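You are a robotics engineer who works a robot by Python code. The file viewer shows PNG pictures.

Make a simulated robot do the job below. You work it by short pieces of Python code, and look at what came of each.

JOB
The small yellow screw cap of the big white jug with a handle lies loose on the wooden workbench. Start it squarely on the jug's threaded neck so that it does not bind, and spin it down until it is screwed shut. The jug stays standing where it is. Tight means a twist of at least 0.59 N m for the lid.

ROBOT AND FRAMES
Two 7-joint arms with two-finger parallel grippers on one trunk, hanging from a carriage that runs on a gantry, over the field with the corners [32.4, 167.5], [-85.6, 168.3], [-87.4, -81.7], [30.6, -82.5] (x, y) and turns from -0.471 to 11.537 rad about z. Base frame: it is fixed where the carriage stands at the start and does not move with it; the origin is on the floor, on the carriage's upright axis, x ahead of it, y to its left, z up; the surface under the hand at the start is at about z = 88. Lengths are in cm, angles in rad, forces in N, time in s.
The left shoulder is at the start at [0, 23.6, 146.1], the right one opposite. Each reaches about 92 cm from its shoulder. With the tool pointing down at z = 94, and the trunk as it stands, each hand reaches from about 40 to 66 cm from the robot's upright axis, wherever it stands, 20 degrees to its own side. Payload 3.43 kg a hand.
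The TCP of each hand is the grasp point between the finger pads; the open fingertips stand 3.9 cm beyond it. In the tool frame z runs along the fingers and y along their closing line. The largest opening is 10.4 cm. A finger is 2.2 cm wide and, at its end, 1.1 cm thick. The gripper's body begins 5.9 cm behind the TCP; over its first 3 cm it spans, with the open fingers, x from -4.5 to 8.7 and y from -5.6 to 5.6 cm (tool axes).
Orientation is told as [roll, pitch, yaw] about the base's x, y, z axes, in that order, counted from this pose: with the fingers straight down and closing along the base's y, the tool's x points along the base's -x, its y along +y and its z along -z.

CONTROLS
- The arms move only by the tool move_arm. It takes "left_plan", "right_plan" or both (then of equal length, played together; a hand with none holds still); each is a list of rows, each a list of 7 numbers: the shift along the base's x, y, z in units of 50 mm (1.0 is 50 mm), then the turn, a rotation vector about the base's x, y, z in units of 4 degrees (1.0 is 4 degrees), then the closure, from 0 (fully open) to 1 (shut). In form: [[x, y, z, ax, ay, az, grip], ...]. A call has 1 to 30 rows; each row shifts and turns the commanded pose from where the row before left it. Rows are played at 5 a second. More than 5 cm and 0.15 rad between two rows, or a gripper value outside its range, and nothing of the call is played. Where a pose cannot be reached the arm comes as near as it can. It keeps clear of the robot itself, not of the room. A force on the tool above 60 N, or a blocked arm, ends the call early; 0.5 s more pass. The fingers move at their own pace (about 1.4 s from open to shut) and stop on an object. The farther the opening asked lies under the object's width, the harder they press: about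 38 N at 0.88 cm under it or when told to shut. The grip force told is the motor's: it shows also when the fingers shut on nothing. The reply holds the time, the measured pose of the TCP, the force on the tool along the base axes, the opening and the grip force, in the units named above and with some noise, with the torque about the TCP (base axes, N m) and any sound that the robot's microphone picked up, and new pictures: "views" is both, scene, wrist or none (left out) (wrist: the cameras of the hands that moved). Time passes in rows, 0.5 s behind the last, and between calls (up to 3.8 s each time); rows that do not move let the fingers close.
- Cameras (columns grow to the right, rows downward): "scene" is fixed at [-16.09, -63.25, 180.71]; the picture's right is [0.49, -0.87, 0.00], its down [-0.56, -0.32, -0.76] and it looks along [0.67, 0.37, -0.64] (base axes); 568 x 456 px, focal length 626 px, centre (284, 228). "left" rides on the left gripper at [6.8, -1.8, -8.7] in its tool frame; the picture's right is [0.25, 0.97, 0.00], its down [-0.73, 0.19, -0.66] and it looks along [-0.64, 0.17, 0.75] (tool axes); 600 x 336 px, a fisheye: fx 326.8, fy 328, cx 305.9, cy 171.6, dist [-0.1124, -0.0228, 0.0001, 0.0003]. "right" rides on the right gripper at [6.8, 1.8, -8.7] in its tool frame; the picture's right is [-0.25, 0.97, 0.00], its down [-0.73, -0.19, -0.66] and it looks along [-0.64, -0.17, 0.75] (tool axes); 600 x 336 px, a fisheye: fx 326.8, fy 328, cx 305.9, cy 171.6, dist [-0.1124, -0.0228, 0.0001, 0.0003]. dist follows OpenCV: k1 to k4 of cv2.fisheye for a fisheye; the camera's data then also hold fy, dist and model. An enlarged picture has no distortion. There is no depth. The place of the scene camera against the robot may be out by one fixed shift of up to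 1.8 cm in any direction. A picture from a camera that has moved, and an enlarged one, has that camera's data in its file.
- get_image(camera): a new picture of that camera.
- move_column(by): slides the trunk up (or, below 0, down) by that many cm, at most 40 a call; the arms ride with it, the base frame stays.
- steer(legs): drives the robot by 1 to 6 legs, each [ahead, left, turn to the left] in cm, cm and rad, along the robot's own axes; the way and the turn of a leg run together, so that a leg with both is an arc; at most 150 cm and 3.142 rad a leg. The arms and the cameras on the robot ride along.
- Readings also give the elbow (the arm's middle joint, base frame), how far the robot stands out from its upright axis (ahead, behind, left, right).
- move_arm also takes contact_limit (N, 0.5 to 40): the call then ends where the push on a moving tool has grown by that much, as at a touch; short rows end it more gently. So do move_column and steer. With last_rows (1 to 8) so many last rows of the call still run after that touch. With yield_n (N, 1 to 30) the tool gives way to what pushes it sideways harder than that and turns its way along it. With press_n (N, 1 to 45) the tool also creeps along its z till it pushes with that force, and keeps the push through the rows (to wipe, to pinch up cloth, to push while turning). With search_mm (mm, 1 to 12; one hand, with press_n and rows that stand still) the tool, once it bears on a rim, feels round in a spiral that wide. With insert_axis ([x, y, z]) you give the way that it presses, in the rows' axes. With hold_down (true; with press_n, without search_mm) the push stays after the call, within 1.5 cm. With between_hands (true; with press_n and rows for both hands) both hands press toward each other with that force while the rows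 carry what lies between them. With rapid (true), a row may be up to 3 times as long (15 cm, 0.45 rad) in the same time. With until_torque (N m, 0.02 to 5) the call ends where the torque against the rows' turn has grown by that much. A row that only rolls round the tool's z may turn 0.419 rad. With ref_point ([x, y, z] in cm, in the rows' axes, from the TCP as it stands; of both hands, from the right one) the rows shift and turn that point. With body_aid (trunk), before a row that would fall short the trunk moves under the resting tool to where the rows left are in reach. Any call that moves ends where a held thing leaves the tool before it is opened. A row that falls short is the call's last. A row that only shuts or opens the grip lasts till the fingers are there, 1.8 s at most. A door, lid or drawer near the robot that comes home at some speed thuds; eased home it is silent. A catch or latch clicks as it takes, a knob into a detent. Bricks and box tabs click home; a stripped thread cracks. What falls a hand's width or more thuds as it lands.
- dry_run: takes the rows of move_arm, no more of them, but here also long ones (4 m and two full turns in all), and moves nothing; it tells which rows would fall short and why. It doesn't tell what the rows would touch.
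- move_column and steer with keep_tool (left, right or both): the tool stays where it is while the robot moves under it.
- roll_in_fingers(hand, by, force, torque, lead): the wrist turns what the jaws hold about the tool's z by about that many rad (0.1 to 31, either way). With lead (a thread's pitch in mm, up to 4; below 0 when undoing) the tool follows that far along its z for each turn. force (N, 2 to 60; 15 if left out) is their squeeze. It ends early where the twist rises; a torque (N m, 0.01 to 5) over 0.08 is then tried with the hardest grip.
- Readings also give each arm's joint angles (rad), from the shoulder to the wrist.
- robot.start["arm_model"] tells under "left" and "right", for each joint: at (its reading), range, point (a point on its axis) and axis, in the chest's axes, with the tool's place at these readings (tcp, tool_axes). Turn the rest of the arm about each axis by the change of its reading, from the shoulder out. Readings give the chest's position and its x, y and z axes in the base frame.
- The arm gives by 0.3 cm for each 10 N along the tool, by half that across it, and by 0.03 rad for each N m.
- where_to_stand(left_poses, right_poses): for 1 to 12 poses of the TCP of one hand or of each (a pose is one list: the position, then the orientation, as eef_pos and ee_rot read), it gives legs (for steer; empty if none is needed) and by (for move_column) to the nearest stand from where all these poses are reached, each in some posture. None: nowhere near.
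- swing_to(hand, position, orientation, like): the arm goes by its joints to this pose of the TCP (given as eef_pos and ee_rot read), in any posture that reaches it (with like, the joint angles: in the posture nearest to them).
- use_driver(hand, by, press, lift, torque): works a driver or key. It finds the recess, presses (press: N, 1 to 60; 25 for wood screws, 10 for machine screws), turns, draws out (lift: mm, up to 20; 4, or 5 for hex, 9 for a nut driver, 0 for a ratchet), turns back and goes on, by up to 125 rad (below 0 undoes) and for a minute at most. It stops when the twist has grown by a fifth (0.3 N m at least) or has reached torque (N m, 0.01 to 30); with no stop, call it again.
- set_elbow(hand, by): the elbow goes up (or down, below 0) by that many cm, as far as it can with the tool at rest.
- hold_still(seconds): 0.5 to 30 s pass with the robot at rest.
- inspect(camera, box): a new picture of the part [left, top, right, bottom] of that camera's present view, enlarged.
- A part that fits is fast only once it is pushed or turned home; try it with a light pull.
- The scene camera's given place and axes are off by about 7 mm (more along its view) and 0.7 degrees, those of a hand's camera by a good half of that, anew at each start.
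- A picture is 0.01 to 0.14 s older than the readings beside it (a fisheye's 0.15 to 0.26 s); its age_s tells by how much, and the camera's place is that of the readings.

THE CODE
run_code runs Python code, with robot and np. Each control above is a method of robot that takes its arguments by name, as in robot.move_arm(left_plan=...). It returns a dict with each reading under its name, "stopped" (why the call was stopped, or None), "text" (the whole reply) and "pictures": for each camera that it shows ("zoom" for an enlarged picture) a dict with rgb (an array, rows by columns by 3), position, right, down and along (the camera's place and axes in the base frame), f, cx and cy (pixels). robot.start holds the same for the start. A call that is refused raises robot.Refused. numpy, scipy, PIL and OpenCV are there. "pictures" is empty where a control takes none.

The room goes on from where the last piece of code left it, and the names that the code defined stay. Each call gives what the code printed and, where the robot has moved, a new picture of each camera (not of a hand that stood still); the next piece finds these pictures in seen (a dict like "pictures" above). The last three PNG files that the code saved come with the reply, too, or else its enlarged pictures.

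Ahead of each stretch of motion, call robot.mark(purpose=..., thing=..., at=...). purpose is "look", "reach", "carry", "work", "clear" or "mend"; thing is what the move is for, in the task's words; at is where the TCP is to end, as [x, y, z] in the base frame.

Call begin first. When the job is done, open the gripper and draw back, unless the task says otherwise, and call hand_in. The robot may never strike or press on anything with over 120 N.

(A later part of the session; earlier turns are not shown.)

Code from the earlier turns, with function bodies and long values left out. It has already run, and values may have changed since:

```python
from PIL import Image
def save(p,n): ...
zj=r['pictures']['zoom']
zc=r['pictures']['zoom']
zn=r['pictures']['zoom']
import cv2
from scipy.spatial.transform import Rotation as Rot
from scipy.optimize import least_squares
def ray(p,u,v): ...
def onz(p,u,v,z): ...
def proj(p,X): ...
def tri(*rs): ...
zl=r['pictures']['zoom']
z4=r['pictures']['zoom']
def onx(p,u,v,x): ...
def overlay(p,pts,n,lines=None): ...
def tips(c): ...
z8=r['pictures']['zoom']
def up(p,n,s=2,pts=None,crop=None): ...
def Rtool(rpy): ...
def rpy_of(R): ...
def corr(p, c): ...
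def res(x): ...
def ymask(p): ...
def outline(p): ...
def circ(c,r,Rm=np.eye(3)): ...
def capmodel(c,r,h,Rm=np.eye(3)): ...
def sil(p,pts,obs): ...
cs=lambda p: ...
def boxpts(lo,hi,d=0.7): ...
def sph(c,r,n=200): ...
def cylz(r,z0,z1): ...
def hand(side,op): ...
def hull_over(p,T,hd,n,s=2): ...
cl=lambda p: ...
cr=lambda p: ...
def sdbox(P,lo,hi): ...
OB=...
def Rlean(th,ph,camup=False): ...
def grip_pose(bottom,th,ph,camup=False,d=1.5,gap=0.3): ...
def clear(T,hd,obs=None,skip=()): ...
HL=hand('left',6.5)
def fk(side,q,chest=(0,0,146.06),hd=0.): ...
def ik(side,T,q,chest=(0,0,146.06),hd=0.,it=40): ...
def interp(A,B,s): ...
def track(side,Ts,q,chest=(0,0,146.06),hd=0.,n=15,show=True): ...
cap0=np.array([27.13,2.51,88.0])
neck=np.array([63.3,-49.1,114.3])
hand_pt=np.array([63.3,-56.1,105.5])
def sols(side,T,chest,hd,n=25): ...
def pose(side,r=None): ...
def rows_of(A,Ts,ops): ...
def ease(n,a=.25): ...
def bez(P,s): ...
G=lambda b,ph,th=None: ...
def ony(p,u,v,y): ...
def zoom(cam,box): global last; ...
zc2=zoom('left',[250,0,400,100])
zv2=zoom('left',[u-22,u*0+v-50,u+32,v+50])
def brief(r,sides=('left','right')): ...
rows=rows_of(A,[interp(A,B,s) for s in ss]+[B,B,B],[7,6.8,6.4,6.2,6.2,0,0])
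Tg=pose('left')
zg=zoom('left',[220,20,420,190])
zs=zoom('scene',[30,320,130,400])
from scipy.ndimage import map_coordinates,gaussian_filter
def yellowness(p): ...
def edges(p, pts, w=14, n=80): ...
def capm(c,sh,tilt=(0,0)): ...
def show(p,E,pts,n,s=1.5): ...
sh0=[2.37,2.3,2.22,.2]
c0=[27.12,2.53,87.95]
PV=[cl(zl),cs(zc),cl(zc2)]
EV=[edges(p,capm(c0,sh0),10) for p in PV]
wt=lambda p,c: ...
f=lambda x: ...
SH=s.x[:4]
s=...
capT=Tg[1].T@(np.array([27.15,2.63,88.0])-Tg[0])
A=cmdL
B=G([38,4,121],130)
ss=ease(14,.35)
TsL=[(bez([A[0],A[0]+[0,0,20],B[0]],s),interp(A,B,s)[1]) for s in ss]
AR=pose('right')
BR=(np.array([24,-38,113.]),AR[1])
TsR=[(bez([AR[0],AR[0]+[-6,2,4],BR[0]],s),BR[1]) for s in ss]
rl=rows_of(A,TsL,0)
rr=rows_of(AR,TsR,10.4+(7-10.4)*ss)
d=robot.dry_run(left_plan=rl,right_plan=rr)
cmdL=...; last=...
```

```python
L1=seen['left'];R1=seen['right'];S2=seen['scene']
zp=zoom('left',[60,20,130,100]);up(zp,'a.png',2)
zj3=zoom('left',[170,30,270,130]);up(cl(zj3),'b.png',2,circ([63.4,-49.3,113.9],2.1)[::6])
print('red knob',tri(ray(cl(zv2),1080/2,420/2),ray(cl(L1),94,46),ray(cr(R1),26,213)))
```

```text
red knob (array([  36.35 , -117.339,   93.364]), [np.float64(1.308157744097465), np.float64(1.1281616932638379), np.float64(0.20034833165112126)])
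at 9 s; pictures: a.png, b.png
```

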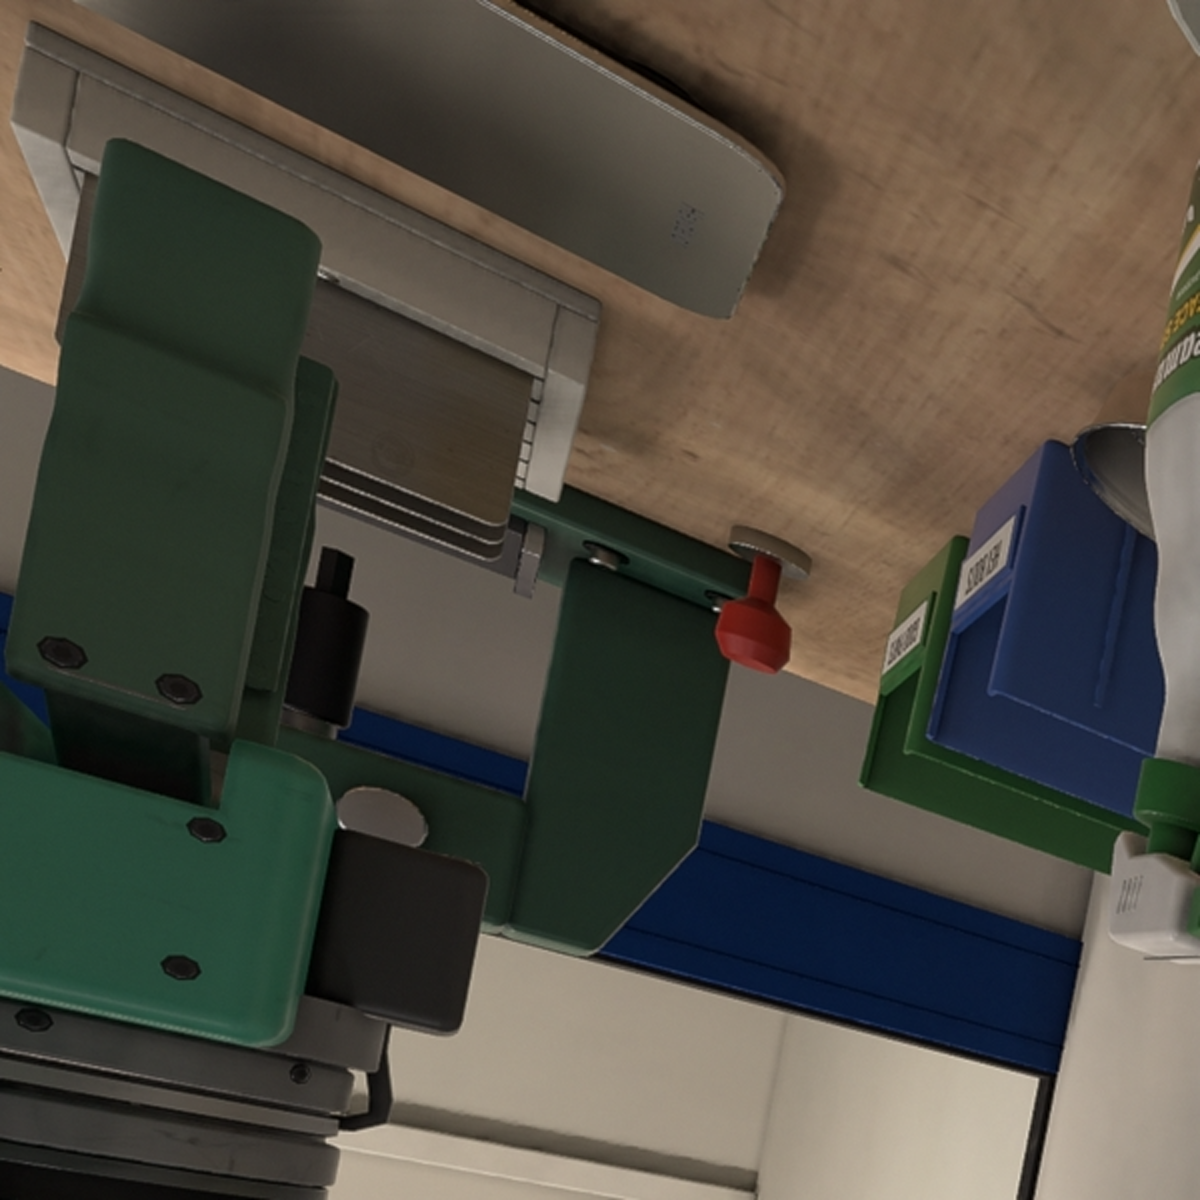

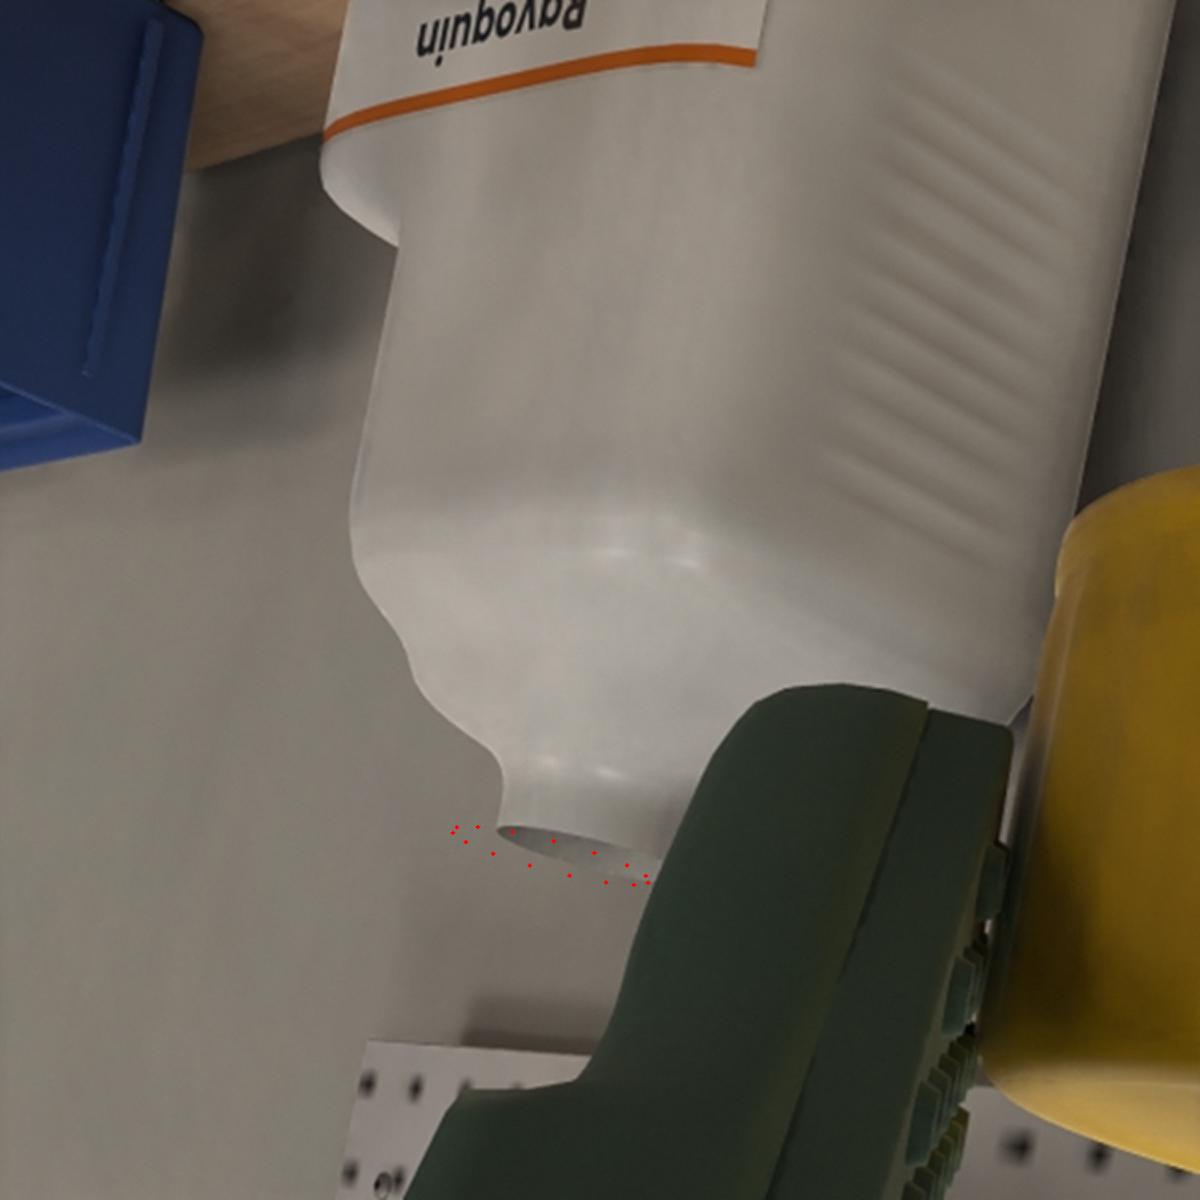

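```python
print('hub',tri(ray(cl(zv2),562/2,750/2),ray(cl(zp),383/2,817/2)),'top',tri(ray(cl(zv2),838/2,862/2),ray(cl(zp),592/2,955/2)), 'base',onz(cl(zp),565/2,484/2,88))
print('plates',tri(ray(cl(zv2),790/2,530/2),ray(cl(zp),505/2,522/2)))
OB.update(shelf=([58.8,-50.5,127.2],[71,2,135]),peg=([68.8,-72,118],[90,20,200]),bins=([42,-112,88],[66,-81,101]),press=([12,-150,88],[40,-118,116]),lever=([14,-135,88],[28,-114,138]),plates=([10,-100,88],[32,-78,99]),dish=([46,-76,88],[59,-61,92]),jug=([58,-52,88],[69,-40,112.3]),juglow=([58,-57.5,88],[69,-40,101]))
qR=np.array(last['right_joint angles']);qL=np.array(last['left_joint angles'])
HR=hand('right',7);HR['conn']=boxpts([-4.5,-2,-10.5],[-2.6,2,-6.8]);HL['conn']=HR['conn']
Rh=Rlean(80,255,True);TH_=(hand_pt-Rh[:,2]*2.2,Rh)
chest=np.array([9,-58,146.2])
for wr,ph in (([44,-88,122],255),([48,-86,118],255),([50,-87,116],255),([42,-88,124],240)):
    Rr=Rlean(80,ph,True);T=(np.array(wr)+Rr[:,2]*21.45,Rr)
    q1,e=ik('right',T,[0,-.2,.6,1.3,1.9,-1.7,2.2],chest)
    print(wr,T[0],q1,e)
    print([clear(fk('right',qR+(q1-qR)*s,chest)[:2],HR) for s in np.linspace(0,1,11)])
    print(np.array([fk('right',qR+(q1-qR)*s,chest)[0] for s in np.linspace(0,1,6)]).round(0).tolist())
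    track('right',[TH_],q1,chest)
track('left',[G(neck,ph) for ph in (180,235,200,160)],qL,chest);
```

```text
hub (array([  23.574, -126.275,  109.617]), [np.float64(1.0983006280236), np.float64(1.098300628023598)]) top (array([  32.841, -132.581,  113.661]), [np.float64(1.0088219878822224), np.float64(1.0088219878822282)]) base [  28.929 -123.933   88.   ]
plates (array([ 26.472, -95.478,  98.643]), [np.float64(0.8439590954413821), np.float64(0.8439590954413737)])
[44, -88, 122] [ 49.467 -67.596 118.275] [ 0.181 -0.553  0.73   1.621  1.972 -1.857  2.398] 1.575447963939902e-06
[(10.1, 'fing', 'plates'), (6.1, 'fing', 'lever'), (2.2, 'fing', 'press'), (2.4, 'fing', 'press'), (8.8, 'cam', 'lever'), (12.1, 'fing', 'wall'), (8.2, 'fing', 'wall'), (5.3, 'fing', 'wall'), (5.8, 'fing', 'wall'), (7.1, 'fing', 'peg'), (8.4, 'fing', 'sprayhead')]
[[33.0, -96.0, 113.0], [36.0, -110.0, 116.0], [48.0, -112.0, 127.0], [59.0, -99.0, 134.0], [59.0, -79.0, 131.0], [49.0, -68.0, 118.0]]
right [-0.062  0.038  0.435  0.991  1.845 -1.464  1.94 ] err 0.0 elbow [ 20.3 -80.9 117.4] wrist [ 57.3 -78.6 109.6]
[48, -86, 118] [ 53.467 -65.596 114.275] [ 0.112 -0.394  0.643  1.459  1.913 -1.744  2.271] 5.7160862866997375e-08
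[(10.1, 'fing', 'plates'), (6.5, 'fing', 'lever'), (2.1, 'fing', 'press'), (2.5, 'fing', 'press'), (8.4, 'fing', 'press'), (9.5, 'fing', 'wall'), (4.8, 'fing', 'wall'), (2.0, 'fing', 'wall'), (1.8, 'fing', 'wall'), (2.9, 'fing', 'peg'), (7.3, 'fing', 'sprayhead')]
[[33.0, -96.0, 113.0], [36.0, -110.0, 115.0], [49.0, -112.0, 124.0], [62.0, -99.0, 130.0], [64.0, -78.0, 126.0], [53.0, -66.0, 114.0]]
right [-0.062  0.043  0.423  1.     1.845 -1.464  1.942] err 0.0 elbow [ 20.3 -80.9 117.3] wrist [ 57.3 -78.6 109.6]
[50, -87, 116] [ 55.467 -66.596 112.275] [ 0.131 -0.304  0.603  1.36   1.926 -1.755  2.223] 5.7431440270528216e-08
[(10.1, 'fing', 'plates'), (6.5, 'fing', 'lever'), (1.9, 'fing', 'press'), (2.1, 'fing', 'press'), (8.1, 'fing', 'press'), (8.4, 'fing', 'wall'), (3.4, 'fing', 'wall'), (0.5, 'fing', 'wall'), (0.0, 'fing', 'wall'), (0.9, 'fing', 'peg'), (9.1, 'fing', 'peg')]
[[33.0, -96.0, 113.0], [36.0, -110.0, 115.0], [50.0, -113.0, 123.0], [63.0, -100.0, 128.0], [65.0, -80.0, 124.0], [55.0, -67.0, 112.0]]
right [-0.062  0.044  0.42   1.003  1.845 -1.465  1.943] err 0.0 elbow [ 20.3 -80.9 117.3] wrist [ 57.3 -78.6 109.6]
[42, -88, 124] [ 52.562 -69.706 120.275] [ 0.192 -0.624  0.751  1.715  1.763 -1.554  2.365] 3.882790788335595e-06
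[(10.1, 'fing', 'plates'), (5.9, 'fing', 'lever'), (2.5, 'fing', 'press'), (2.7, 'fing', 'press'), (7.3, 'fing', 'press'), (11.8, 'cam', 'lever'), (10.2, 'fing', 'wall'), (7.4, 'fing', 'wall'), (5.9, 'fing', 'wall'), (6.6, 'fing', 'peg'), (9.8, 'fing', 'peg')]
[[33.0, -96.0, 113.0], [34.0, -109.0, 117.0], [45.0, -113.0, 127.0], [57.0, -102.0, 135.0], [60.0, -83.0, 132.0], [53.0, -70.0, 120.0]]
right [-0.062  0.032  0.451  0.979  1.846 -1.464  1.937] err 0.0 elbow [ 20.3 -80.9 117.5] wrist [ 57.3 -78.6 109.6]
left [-0.39  -0.27   0.577  1.784  0.131 -1.511  0.792] err 0.0 elbow [ 12.9 -36.  116.3] wrist [ 44.8 -49.1 131.8]
left [-0.599  0.182  0.565  1.214 -0.083 -2.277  2.084] err 0.0 elbow [ 22.8 -43.8 121. ] wrist [ 52.7 -64.3 131.8]
left [-0.518 -0.156  0.585  1.641 -0.096 -1.735  1.273] err 0.0 elbow [ 15.6 -38.2 117.1] wrist [ 45.9 -55.4 131.8]
left [-0.223 -0.298  0.579  1.813  0.522 -1.455  0.303] err 0.0 elbow [ 12.3 -35.1 116.3] wrist [ 45.9 -42.8 131.8]
at 9 s; pictures: none, as the robot has not moved
```

```python
c0_=np.array(last['chest position'])
def handdist(TA,ha,TB,hb):
    from scipy.spatial import cKDTree
    a=np.concatenate(list(ha.values()))@TA[1].T+TA[0];b=np.concatenate(list(hb.values()))@TB[1].T+TB[0]
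    return round(float(cKDTree(a).query(b)[0].min()),1)
for wr,ph in (([31,-33,130],255),([33,-32,129],255)):
    Rr=Rlean(80,ph,True);T=(np.array(wr)+Rr[:,2]*21.45,Rr)
    q1,e=ik('right',T,np.r_[qR[:4],1.9,-1.7,2.2],c0_)
    print(wr,T[0],rpy_of(Rr),q1,e)
    print([clear(fk('right',qR+(q1-qR)*s,c0_)[:2],HR) for s in np.linspace(0,1,11)])
    print([handdist(fk('right',qR+(q1-qR)*s,c0_)[:2],HR,cmdL,HL) for s in np.linspace(0,1,11)])
    print('drive',[clear((T[0]+np.array([10,-58,0])*s,Rr),HR)[0] for s in np.linspace(0,1,15)],[clear((cmdL[0]+np.array([10,-58,0])*s,cmdL[1]),HL)[0] for s in np.linspace(0,1,15)])
print([(ph,handdist(G(neck-[0,0,2],ph),HL,TH_,HR)) for ph in (215,225,235,245)])
```

```text
[31, -33, 130] [ 36.467 -12.596 126.275] [ 0.     1.396 -1.833] [ 0.293 -0.808  1.05   1.688  2.102 -2.042  2.604] 9.83271554434135e-06
[(14.5, 'conn', 'sprayhead'), (14.1, 'conn', 'sprayhead'), (13.3, 'conn', 'sprayhead'), (11.3, 'fing', 'sprayhead'), (11.3, 'fing', 'sprayhead'), (12.9, 'fing', 'shelf'), (8.3, 'fing', 'shelf'), (7.4, 'fing', 'shelf'), (7.3, 'fing', 'shelf'), (10.9, 'fing', 'shelf'), (15.7, 'wrist', 'sprayhead')]
[33.2, 35.3, 34.6, 33.9, 33.2, 32.5, 31.7, 30.4, 24.0, 14.3, 8.0]
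drive [15.7, 13.5, 12.1, 11.4, 9.0, 7.7, 7.1, 7.0, 7.0, 7.6, 8.6, 8.5, 9.1, 11.2, 14.3] [17.0, 15.9, 15.2, 14.5, 13.8, 13.1, 12.5, 11.8, 11.1, 8.9, 6.1, 5.4, 5.4, 5.4, 5.7]
[33, -32, 129] [ 38.467 -11.596 125.275] [ 0.     1.396 -1.833] [ 0.248 -0.751  1.048  1.611  2.05  -1.975  2.554] 8.853686138170738e-06
[(14.5, 'conn', 'sprayhead'), (13.9, 'conn', 'sprayhead'), (12.9, 'conn', 'sprayhead'), (10.8, 'fing', 'sprayhead'), (10.3, 'fing', 'sprayhead'), (11.4, 'fing', 'shelf'), (6.7, 'fing', 'shelf'), (5.3, 'fing', 'shelf'), (5.0, 'fing', 'shelf'), (8.8, 'fing', 'shelf'), (14.4, 'fing', 'shelf')]
[33.2, 35.1, 34.4, 33.5, 32.7, 31.9, 31.0, 29.7, 23.2, 13.8, 6.4]
drive [14.4, 12.1, 10.5, 9.8, 8.0, 6.6, 6.0, 6.0, 6.0, 6.2, 7.4, 7.5, 7.8, 9.8, 12.9] [17.0, 15.9, 15.2, 14.5, 13.8, 13.1, 12.5, 11.8, 11.1, 8.9, 6.1, 5.4, 5.4, 5.4, 5.7]
[(215, 6.6), (225, 5.8), (235, 4.3), (245, 1.7)]
at 9 s; pictures: none, as the robot has not moved
```

```python
Rr=Rlean(80,255,True);T=(np.array([31,-34,130])+Rr[:,2]*21.45,Rr)
q1,e=ik('right',T,np.r_[qR[:4],1.9,-1.7,2.2],c0_)
robot.mark(purpose='reach',thing='handle of the big white jug',at=[float(v) for v in T[0]])
try:
    last=robot.swing_to(hand='right',position=[float(v) for v in T[0]],orientation=[float(v) for v in rpy_of(Rr)],like=[float(v) for v in q1]);brief(last);cmdR=T
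except robot.Refused as ex: print('refused',ex)
```

```text
t 16.2 stopped None
left [ 36.65   5.54 124.91] [-0.002 -0.877 -0.873] [-0.4  0.3  0.1] [0.02 0.01 0.03] 4.76 36.3 [-0.208 -0.623  0.681  2.206  1.073 -1.833  0.082] [ -5.02  24.6  117.15]
right [ 36.53 -13.67 126.29] [-0.019  1.397 -1.854] [ 0.2  0.8 -0.2] [-0.01  0.    0.01] 7.04 0.0 [ 0.323 -0.721  0.934  1.744  2.142 -2.087  2.658] [ -3.47 -22.47 119.36]
['chest position: [-0.05, -0.03, 146.39]']
at 16 s; pictures: scene, right
```

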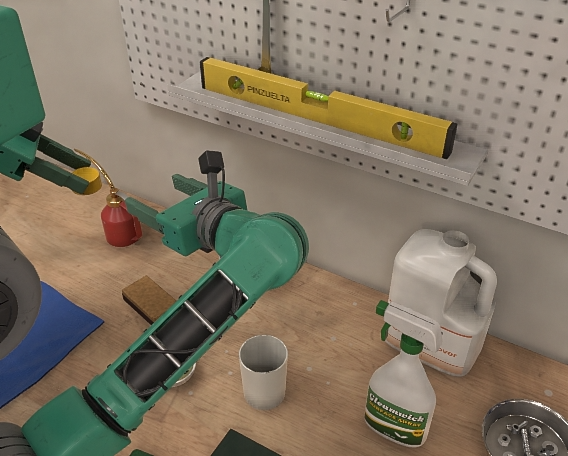

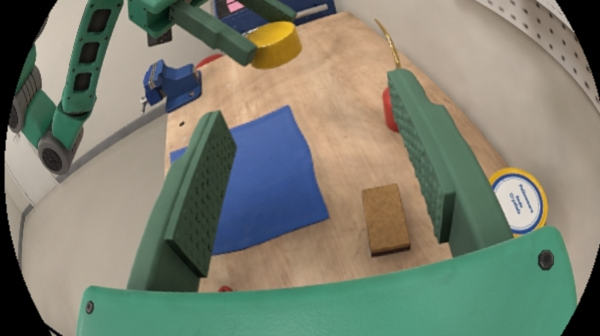

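```python
Tl=pose('left');cb=Tl[0]+Tl[1]@capT;print(cb)
for cam,box,c,n in (('left',[220,20,420,190],cl,'a.png'),('right',[225,5,320,85],cr,'b.png'),('scene',[45,145,135,220],cs,'c.png')):
    p=c(zoom(cam,box));x=np.r_[cb,0,0]
    for w in (35,12):
        e=edges(p,capm(x[:3],SH,x[3:]),w)
        s=least_squares(lambda x:sil(p,capm(x[:3],SH,x[3:]),e),x,loss='soft_l1' if w>20 else 'cauchy');x=s.x
    print(cam,s.x[:3],np.degrees(s.x[3:]),np.median(np.abs(s.fun)));show(p,e,capm(x[:3],SH,x[3:]),n,1)
robot.mark(purpose='carry',thing='small yellow screw cap',at=[float(v) for v in Tl[0]+[10,-58,0]])
last=robot.steer(legs=[[10,-58,0]]);print(last['text'])
print({a:b for a,b in last['pictures']['scene'].items() if a!='rgb'})
```

```text
[ 37.865   4.203 121.297]
left [ 37.831   4.049 121.319] [-0.427 -0.655] 0.3710056422357668
right [ 37.956   3.855 121.248] [ 0.516 -0.11 ] 0.28178261436474533
scene [ 37.985   4.217 121.224] [ 0.427 -0.165] 0.2600146409159004
t: 19.7
left_eef_pos: [46.9, -53.12, 124.76]
left_ee_rot: [-0.003, -0.877, -0.865]
left_contact_force: [-0.3, 0.7, 0.6]
left_ft_torque: [0.01, -0.01, -0.02]
left_grip_width: 4.76
left_grip_force: 36.2
left_joint angles: [-0.208, -0.623, 0.681, 2.206, 1.073, -1.833, 0.082]
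left_elbow: [5.44, -34.08, 117.3]
right_eef_pos: [46.94, -72.01, 126.3]
right_ee_rot: [-0.022, 1.398, -1.847]
right_contact_force: [0.0, 1.3, -0.7]
right_ft_torque: [0.01, 0.01, 0.03]
right_grip_width: 7.04
right_grip_force: 0.0
right_joint angles: [0.325, -0.723, 0.934, 1.745, 2.143, -2.089, 2.656]
right_elbow: [6.73, -81.33, 119.19]
trunk travel left (down, up): [-47.8, 16.2]
robot x, y, heading: [10.29, -58.75, 0.008]
stands out: [41.8, 18.8, 32.2, 39.6]
chest position: [10.43, -58.83, 146.4]
chest axes: [[1.0, 0.0077, 0.0], [-0.0077, 1.0, 0.0003], [0.0, -0.0003, 1.0]]
{'position': array([-16.09, -63.25, 180.71]), 'right': array([ 0.49 , -0.872,  0.   ]), 'down': array([-0.562, -0.316, -0.764]), 'along': array([ 0.666,  0.375, -0.645]), 'f': 626.4, 'cx': 284.0, 'cy': 228.0, 'age_s': 0.033}
at 20 s; pictures: scene, right, left, a.png, b.png, c.png
```

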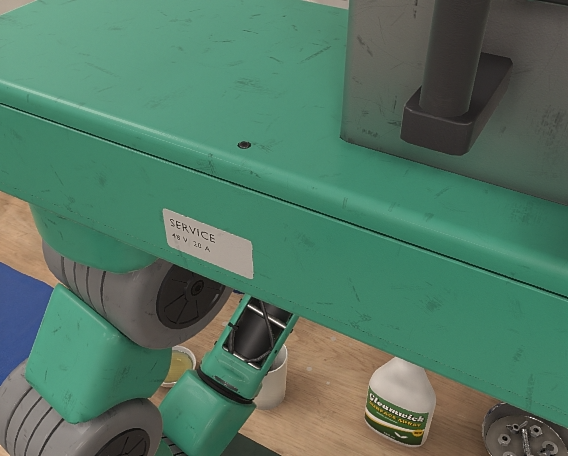

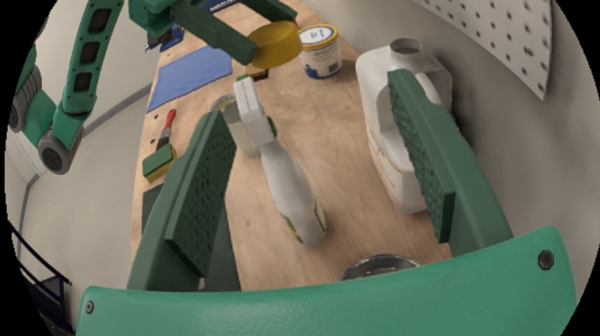

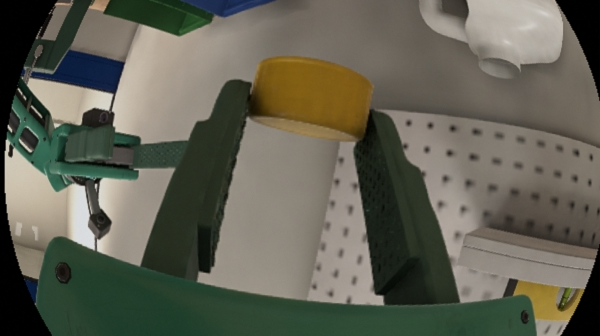

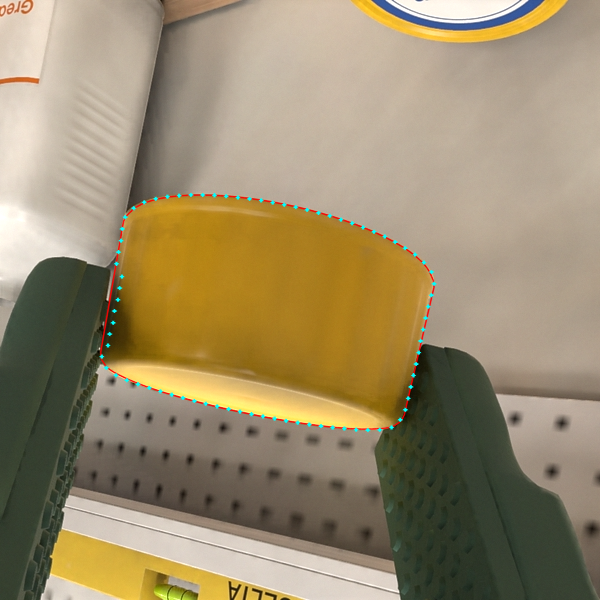

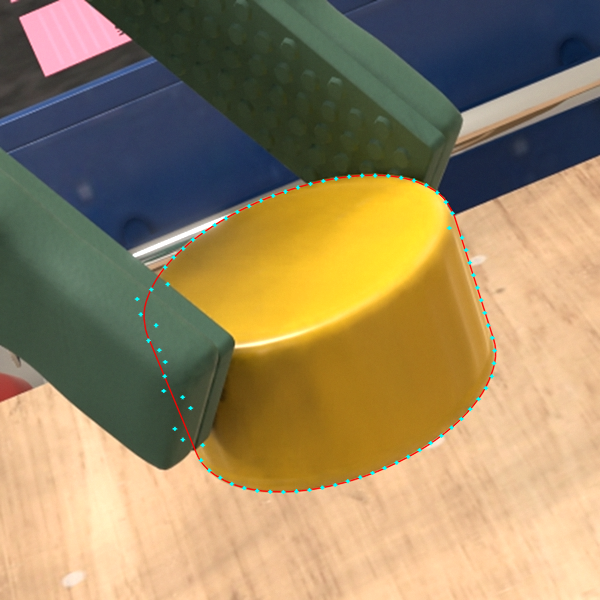

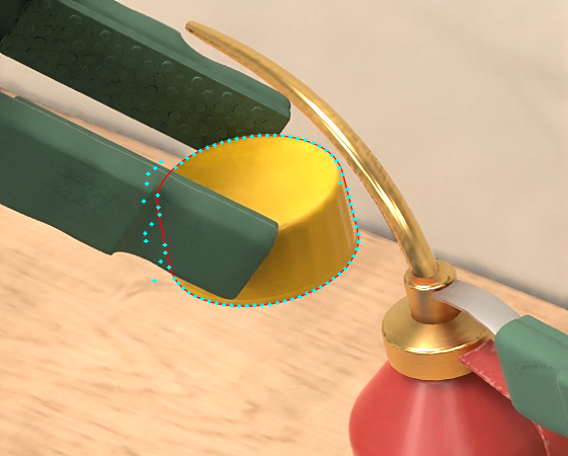

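```python
L2=cl(seen['left']);R2=cr(seen['right'])
zl3=cl(zoom('left',[415,0,535,90]));zr3=cr(zoom('right',[360,25,460,125]));zl4=cl(zoom('left',[440,205,520,300]))
nk=np.array([63.4,-49.3,113.9])
hp=[onx(cs(z8),u,v,63.5) for u,v in [(290,60),(345,100),(338,160),(322,215)]]
up(zl3,'a.png',2,np.r_[circ(nk,2.1)[::6],hp]);up(zr3,'b.png',2,np.r_[circ(nk,2.1)[::6],hp]);up(zl4,'c.png',1.5)
```

```text
at 20 s; pictures: a.png, b.png, c.png
```

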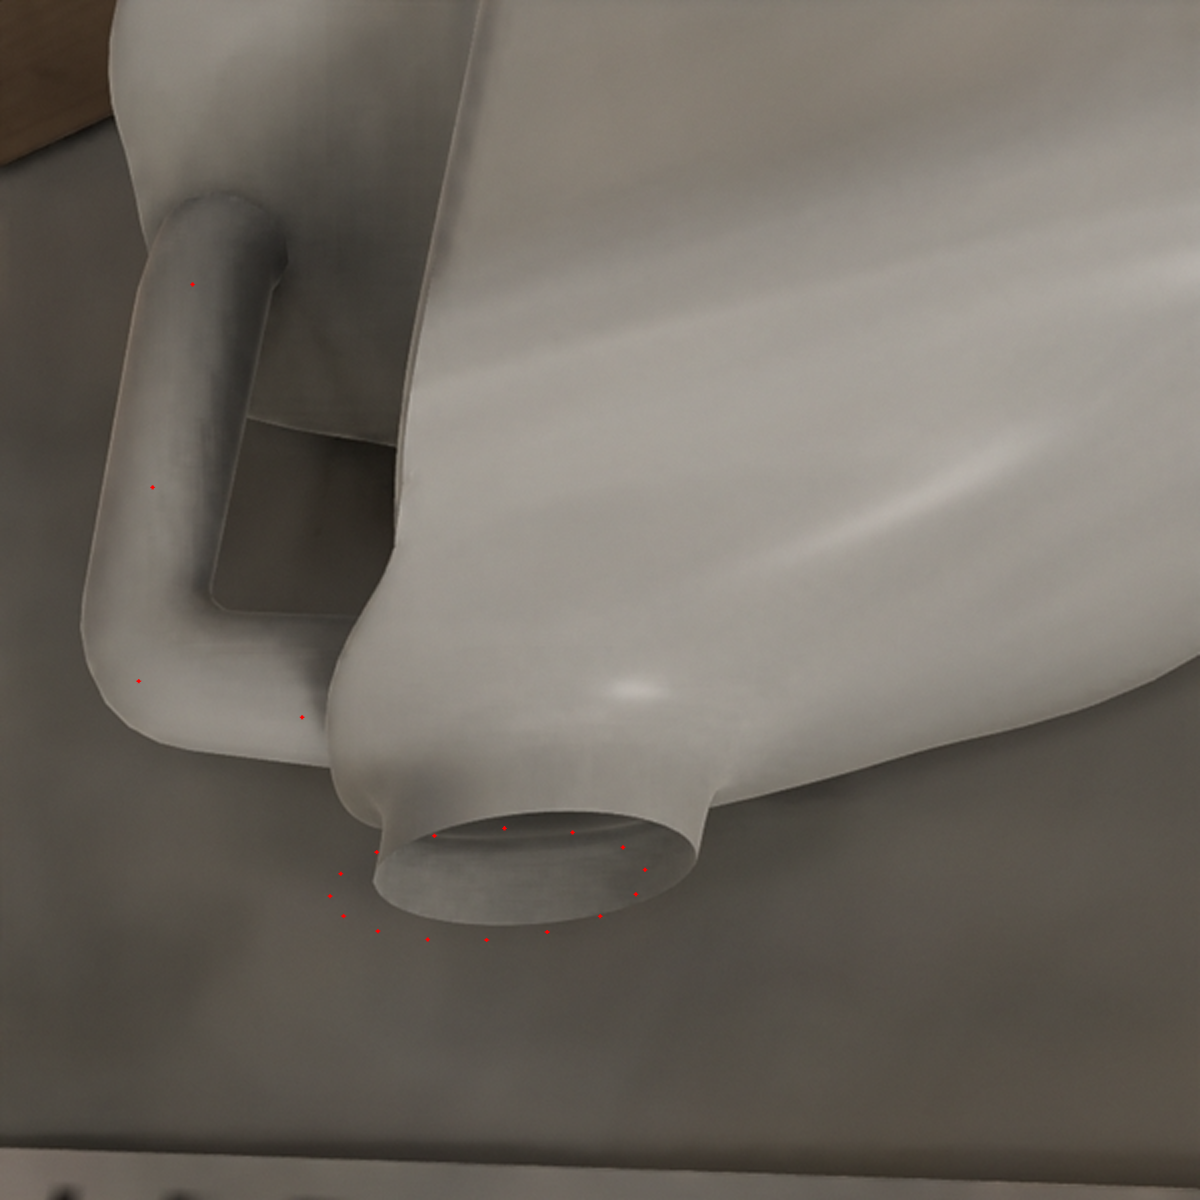

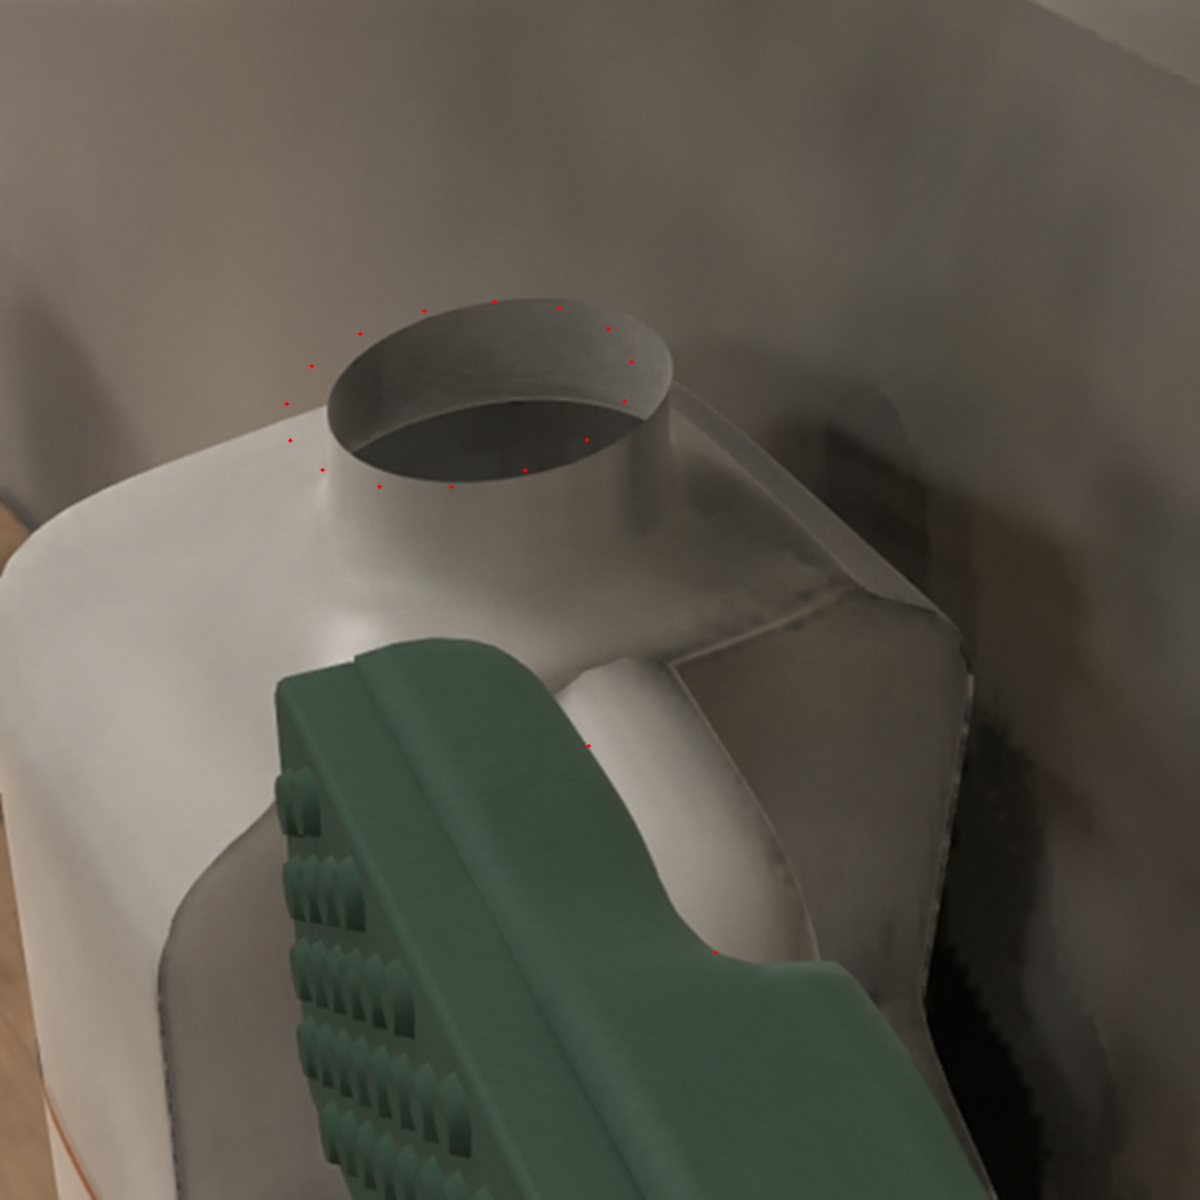

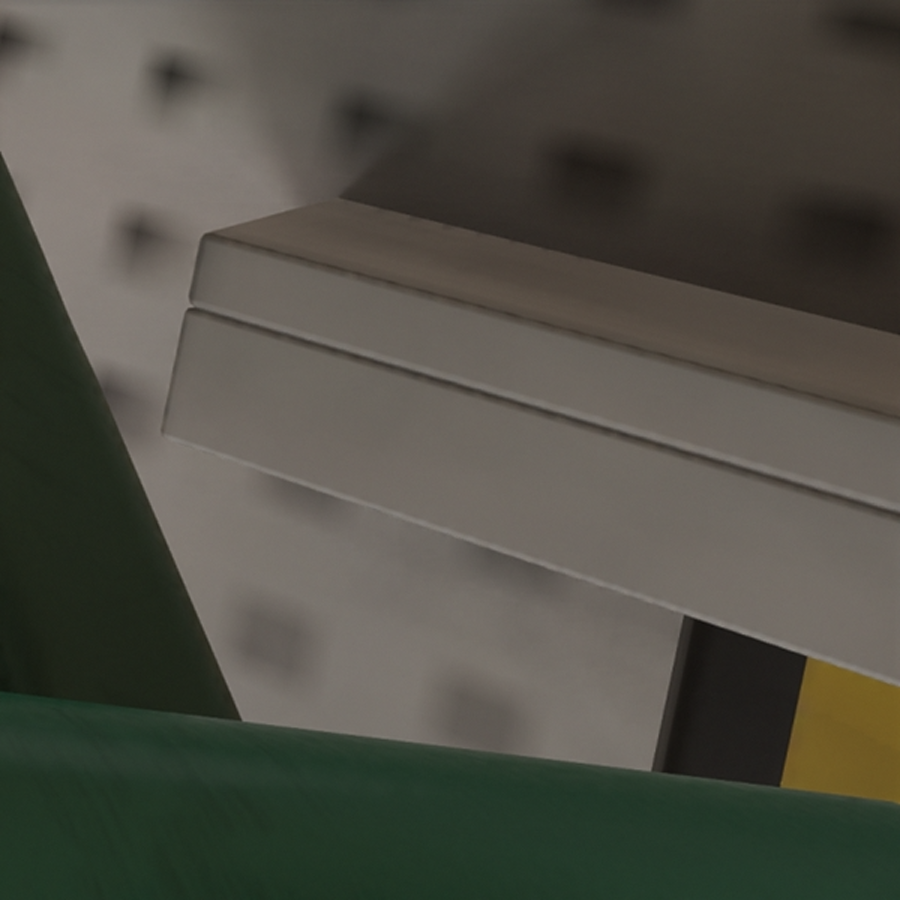

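```python
eL=np.array([(373,880),(390,855),(440,830),(500,816),(560,811),(620,815),(670,829),(696,855),(680,880),(630,905),(560,921),(500,925),(440,920),(395,905)])/2
eR=np.array([(327,410),(345,372),(400,331),(470,305),(540,298),(610,307),(655,332),(673,368),(648,418),(590,455),(520,477),(450,482),(390,472),(348,450)])/2
eS=np.array([(213,157),(222,133),(245,121),(275,117),(310,122),(345,140),(365,172),(358,194),(335,209),(300,213),(260,206),(228,187)])
s=least_squares(lambda x:np.r_[sil(zl3,circ(x[:3],x[3]),eL),sil(zr3,circ(x[:3],x[3]),eR)],np.r_[nk,2.1]);print('L+R',s.x,np.abs(s.fun).mean());neck=s.x[:3];RN=s.x[3]
for p,e in ((zl3,eL),(zr3,eR),(cs(zn),eS)):
    s=least_squares(lambda x:sil(p,circ(x[:3],RN),e),nk);print(s.x,np.abs(s.fun).mean())
print('shelf corner',tri(ray(zl4,203/1.5,234/1.5),ray(cs(z4),300,256)),tri(ray(zl4,340/1.5,197/1.5),ray(cs(z4),354,168)))
print('handle',[onx(zl3,u/2,v/2,neck[0]) for u,v in [(220,240),(200,320),(183,420),(152,580),(160,670),(300,690)]], 'edges',onx(zl3,113/2,410/2,neck[0]),onx(zl3,245/2,425/2,neck[0]))
print('spray',[ony(R2,u,v,y) for u,v,y in [(240,80,-44),(258,120,-52.5)]], tri(ray(R2,256,117),ray(cs(zj),258,303)))
```

```text
L+R [ 64.269 -48.773 113.345   2.118] 0.9364620636109292
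[ 64.167 -48.799 113.351] 0.31917563421331874
[ 64.318 -48.702 113.321] 0.2603878622850365
[ 64.073 -49.    113.716] 0.4544783045287423
shelf corner (array([ 60.165, -49.635, 127.057]), [np.float64(0.0005068906068342162), np.float64(0.0005068906068428423)]) (array([ 70.354, -49.675, 126.954]), [np.float64(0.026340632024629357), np.float64(0.02634063202463501)])
handle [array([ 64.269, -55.98 ,  99.499]), array([ 64.269, -56.056, 101.111]), array([ 64.269, -55.99 , 103.191]), array([ 64.269, -55.96 , 106.489]), array([ 64.269, -55.44 , 108.451]), array([ 64.269, -52.807, 109.391])] edges [ 64.269 -57.49  102.467] [ 64.269 -54.762 103.708]
spray [array([ 43.399, -44.   , 114.177]), array([ 44.078, -52.5  , 113.541])] (array([ 44.151, -52.423, 114.165]), [np.float64(0.2067223896344302), np.float64(0.20672238963442255)])
at 20 s; pictures: none, as the robot has not moved
```

```python
OB.update(shelf=([60.1,-49.7,127.0],[71,2,135]),peg=([70,-72,118],[90,20,200]),sprayhead=([42.3,-54.3,106],[45.7,-43.5,114.5]),jug=([58.2,-52,88],[70,-40,111.3]),juglow=([58.2,-57.7,88],[70,-40,101]))
hand_pt=np.array([64.15,-56.0,104.4]);Rh=Rlean(80,257,True);TH_=(hand_pt-Rh[:,2]*2.3,Rh)
AR=pose('right');BR=(TH_[0]-Rh[:,2]*4,Rh);ss=ease(14,.35)
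TsR=[(bez([AR[0],[54,-70,112],BR[0]-Rh[:,2]*5,BR[0]],s),interp(AR,BR,s)[1]) for s in ss]
print([clear(T,HR) for T in TsR],clear(TH_,hand('right',6)))
rr=rows_of(AR,TsR,7-1.2*ss);d=robot.dry_run(right_plan=rr+rows_of(BR,[TH_],5.8));print(d['text'])
if 'every row is in reach' in d['text']:
    robot.mark(purpose='reach',thing='handle of the big white jug',at=[float(v) for v in TH_[0]])
    last=robot.move_arm(right_plan=rr,views='wrist');brief(last);cmdR=BR
    zr5=cr(zoom('right',[180,0,440,200]));zl5=cl(zoom('left',[330,0,535,90]))
    hp=np.concatenate([circ(hand_pt+[0,0,z],1.3)[::6] for z in(-3,0,2.5)]+[circ(neck,RN)[::6]])
    up(zr5,'a.png',2,hp);up(zl5,'b.png',2,hp)
```

```text
[(15.9, 'fing', 'sprayhead'), (14.7, 'fing', 'sprayhead'), (13.1, 'fing', 'sprayhead'), (11.8, 'fing', 'sprayhead'), (10.9, 'fing', 'peg'), (9.3, 'conn', 'bins'), (7.4, 'conn', 'bins'), (6.1, 'conn', 'bins'), (5.4, 'link', 'bins'), (4.4, 'fing', 'wall'), (3.6, 'fing', 'wall'), (3.0, 'fing', 'juglow'), (2.8, 'fing', 'juglow'), (2.7, 'fing', 'juglow')] (1.2, 'fing', 'jug')
every row is in reach
t 23.0 stopped None
left [ 46.97 -53.06 124.72] [-0.003 -0.877 -0.865] [-0.3 -0.2 -0.5] [ 0.01  0.01 -0.01] 4.76 36.4 [-0.208 -0.623  0.681  2.206  1.073 -1.833  0.082] [  5.44 -34.08 117.3 ]
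right [ 62.63 -62.04 105.55] [-0.001  1.397 -1.801] [-0.7  0.5  0.2] [-0.01  0.01  0.03] 5.89 0.0 [ 0.01  -0.03   0.529  0.941  1.89  -1.583  1.948] [ 21.04 -82.72 117.84]
['chest position: [10.44, -58.75, 146.42]']
at 23 s; pictures: scene, right, a.png, b.png
```

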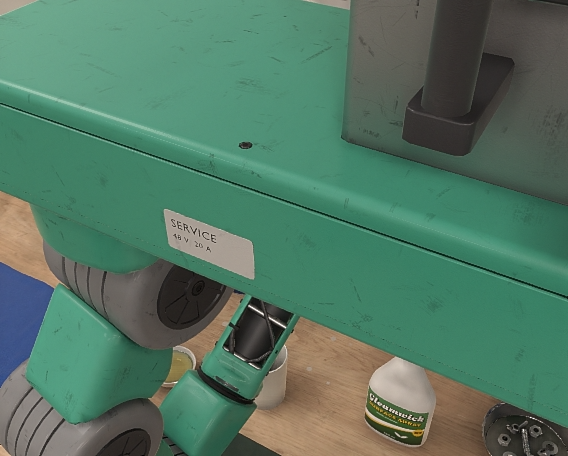

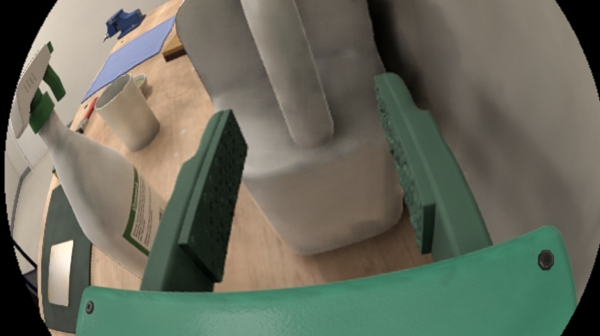

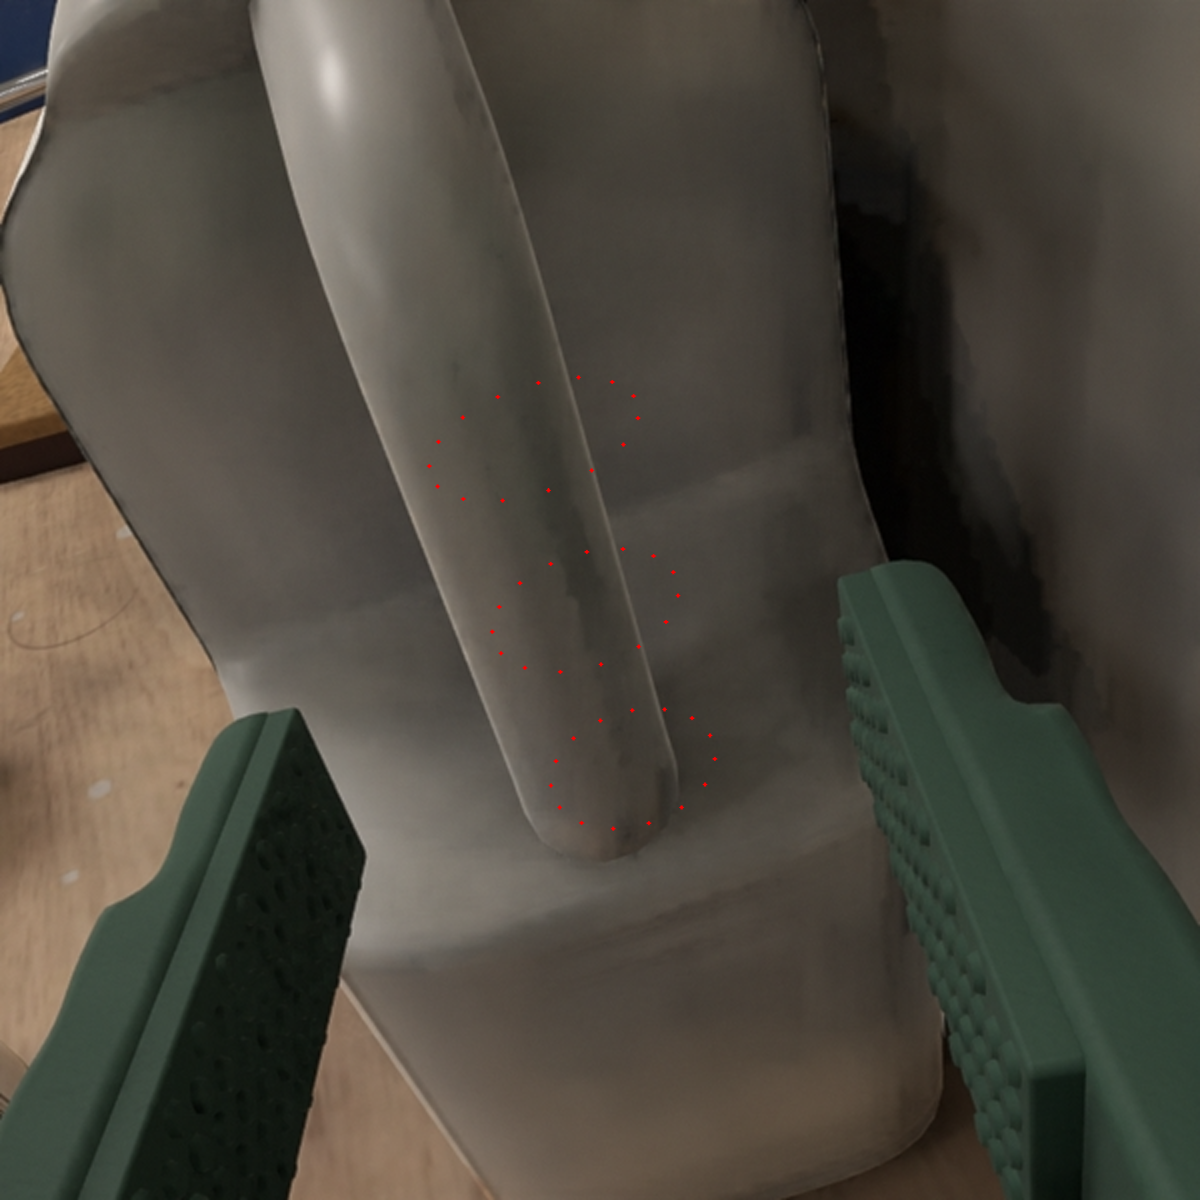

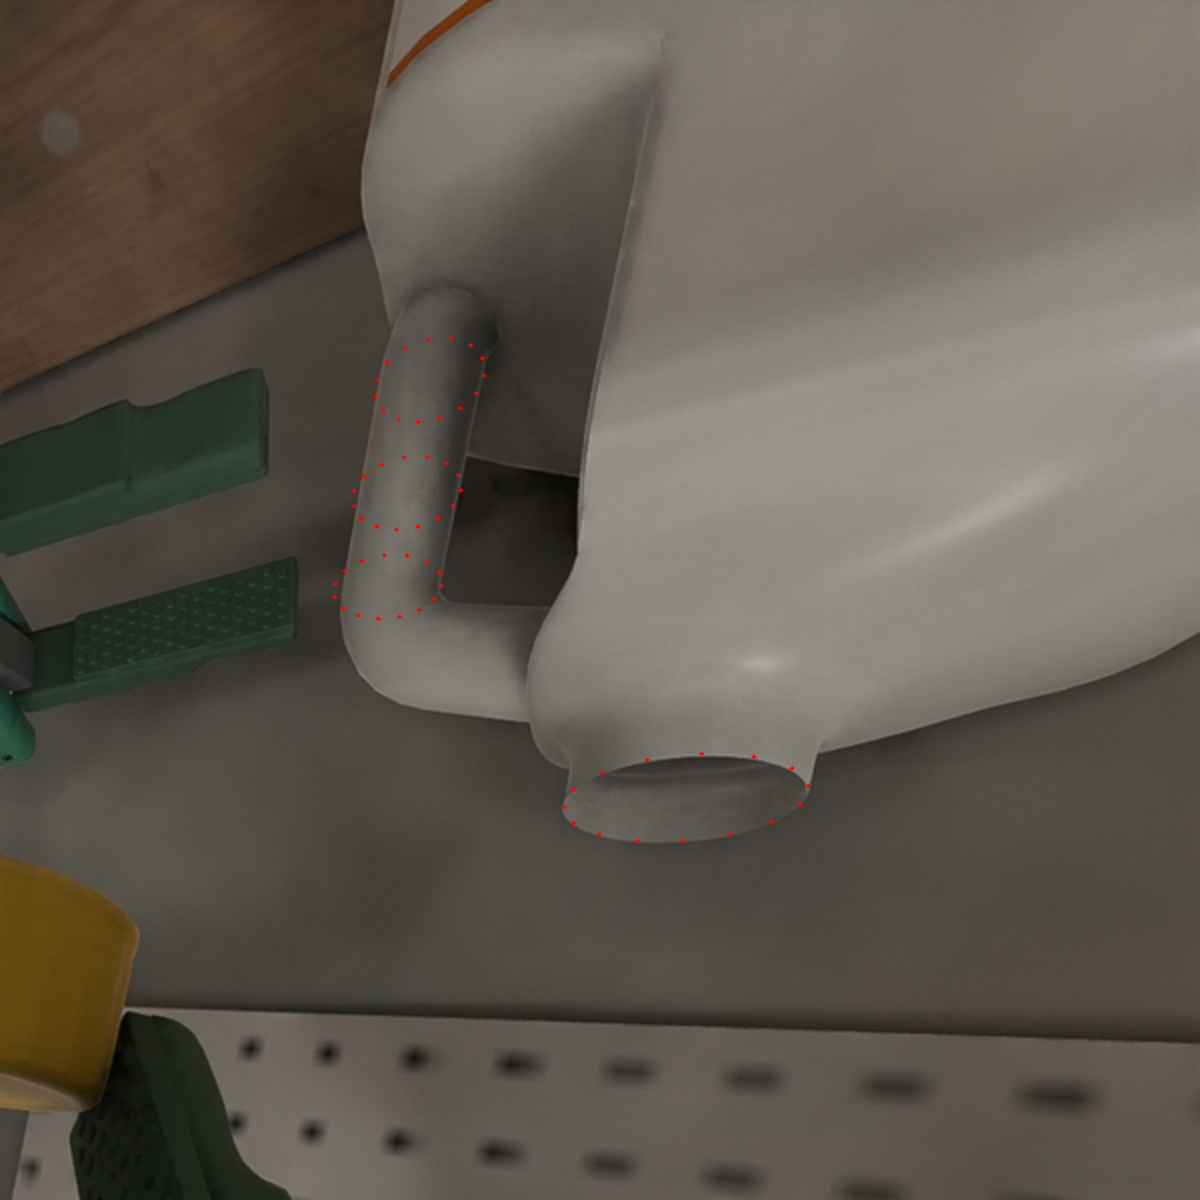

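```python
def cylres(p,pts,x):
    out=[]
    for u,v in pts:
        o,d=ray(p,u/2,v/2);d2=d[:2]/np.linalg.norm(d[:2]);w=x[:2]-o[:2];out.append(abs(w[0]*d2[1]-w[1]*d2[0])-x[2])
    return out
s=least_squares(lambda x:np.r_[cylres(zr5,[(430,560),(480,695),(520,800),(600,500),(640,655),(665,735)],x),cylres(zl5,[(372,420),(352,540),(475,400),(452,520)],x)],[64,-56,1.3]);print(s.x,s.fun)
hand_pt=np.r_[s.x[:2],104.4];TH_=(hand_pt-Rh[:,2]*2.3,Rh)
AR=pose('right');ss=ease(6,.4)
rr=rows_of((AR[0],Rh),[(AR[0]+(TH_[0]-AR[0])*s_,Rh) for s_ in ss],5.8-1.2*ss)
last=robot.move_arm(right_plan=rr,contact_limit=4,views='wrist');brief(last,['right']);cmdR=TH_
zr6=cr(zoom('right',[180,0,440,200]));zl6=cl(zoom('left',[330,0,535,90]))
hp=np.concatenate([circ(hand_pt+[0,0,z],s.x[2])[::6] for z in(-3,0,2.5)]+[circ(neck,RN)[::6]])
Tr=pose('right');print('handle in tool',Tr[1].T@(hand_pt-Tr[0]))
up(zr6,'a.png',1.5,hp);up(zl6,'b.png',1.5,hp)
```

```text
[ 63.593 -55.73    1.177] [-0.047  0.018  0.064  0.004 -0.013  0.04   0.034 -0.071 -0.031  0.001]
t 25.2 stopped None
right [ 63.21 -58.06 104.69] [-0.003  1.397 -1.803] [-0.3  0.6 -1.4] [0.01 0.   0.02] 4.54 0.0 [-0.072  0.014  0.501  0.901  1.866 -1.477  1.892] [ 21.7  -81.43 117.87]
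['chest position: [10.44, -58.75, 146.42]']
handle in tool [ 0.122 -0.157  2.371]
at 25 s; pictures: scene, right, a.png, b.png
```

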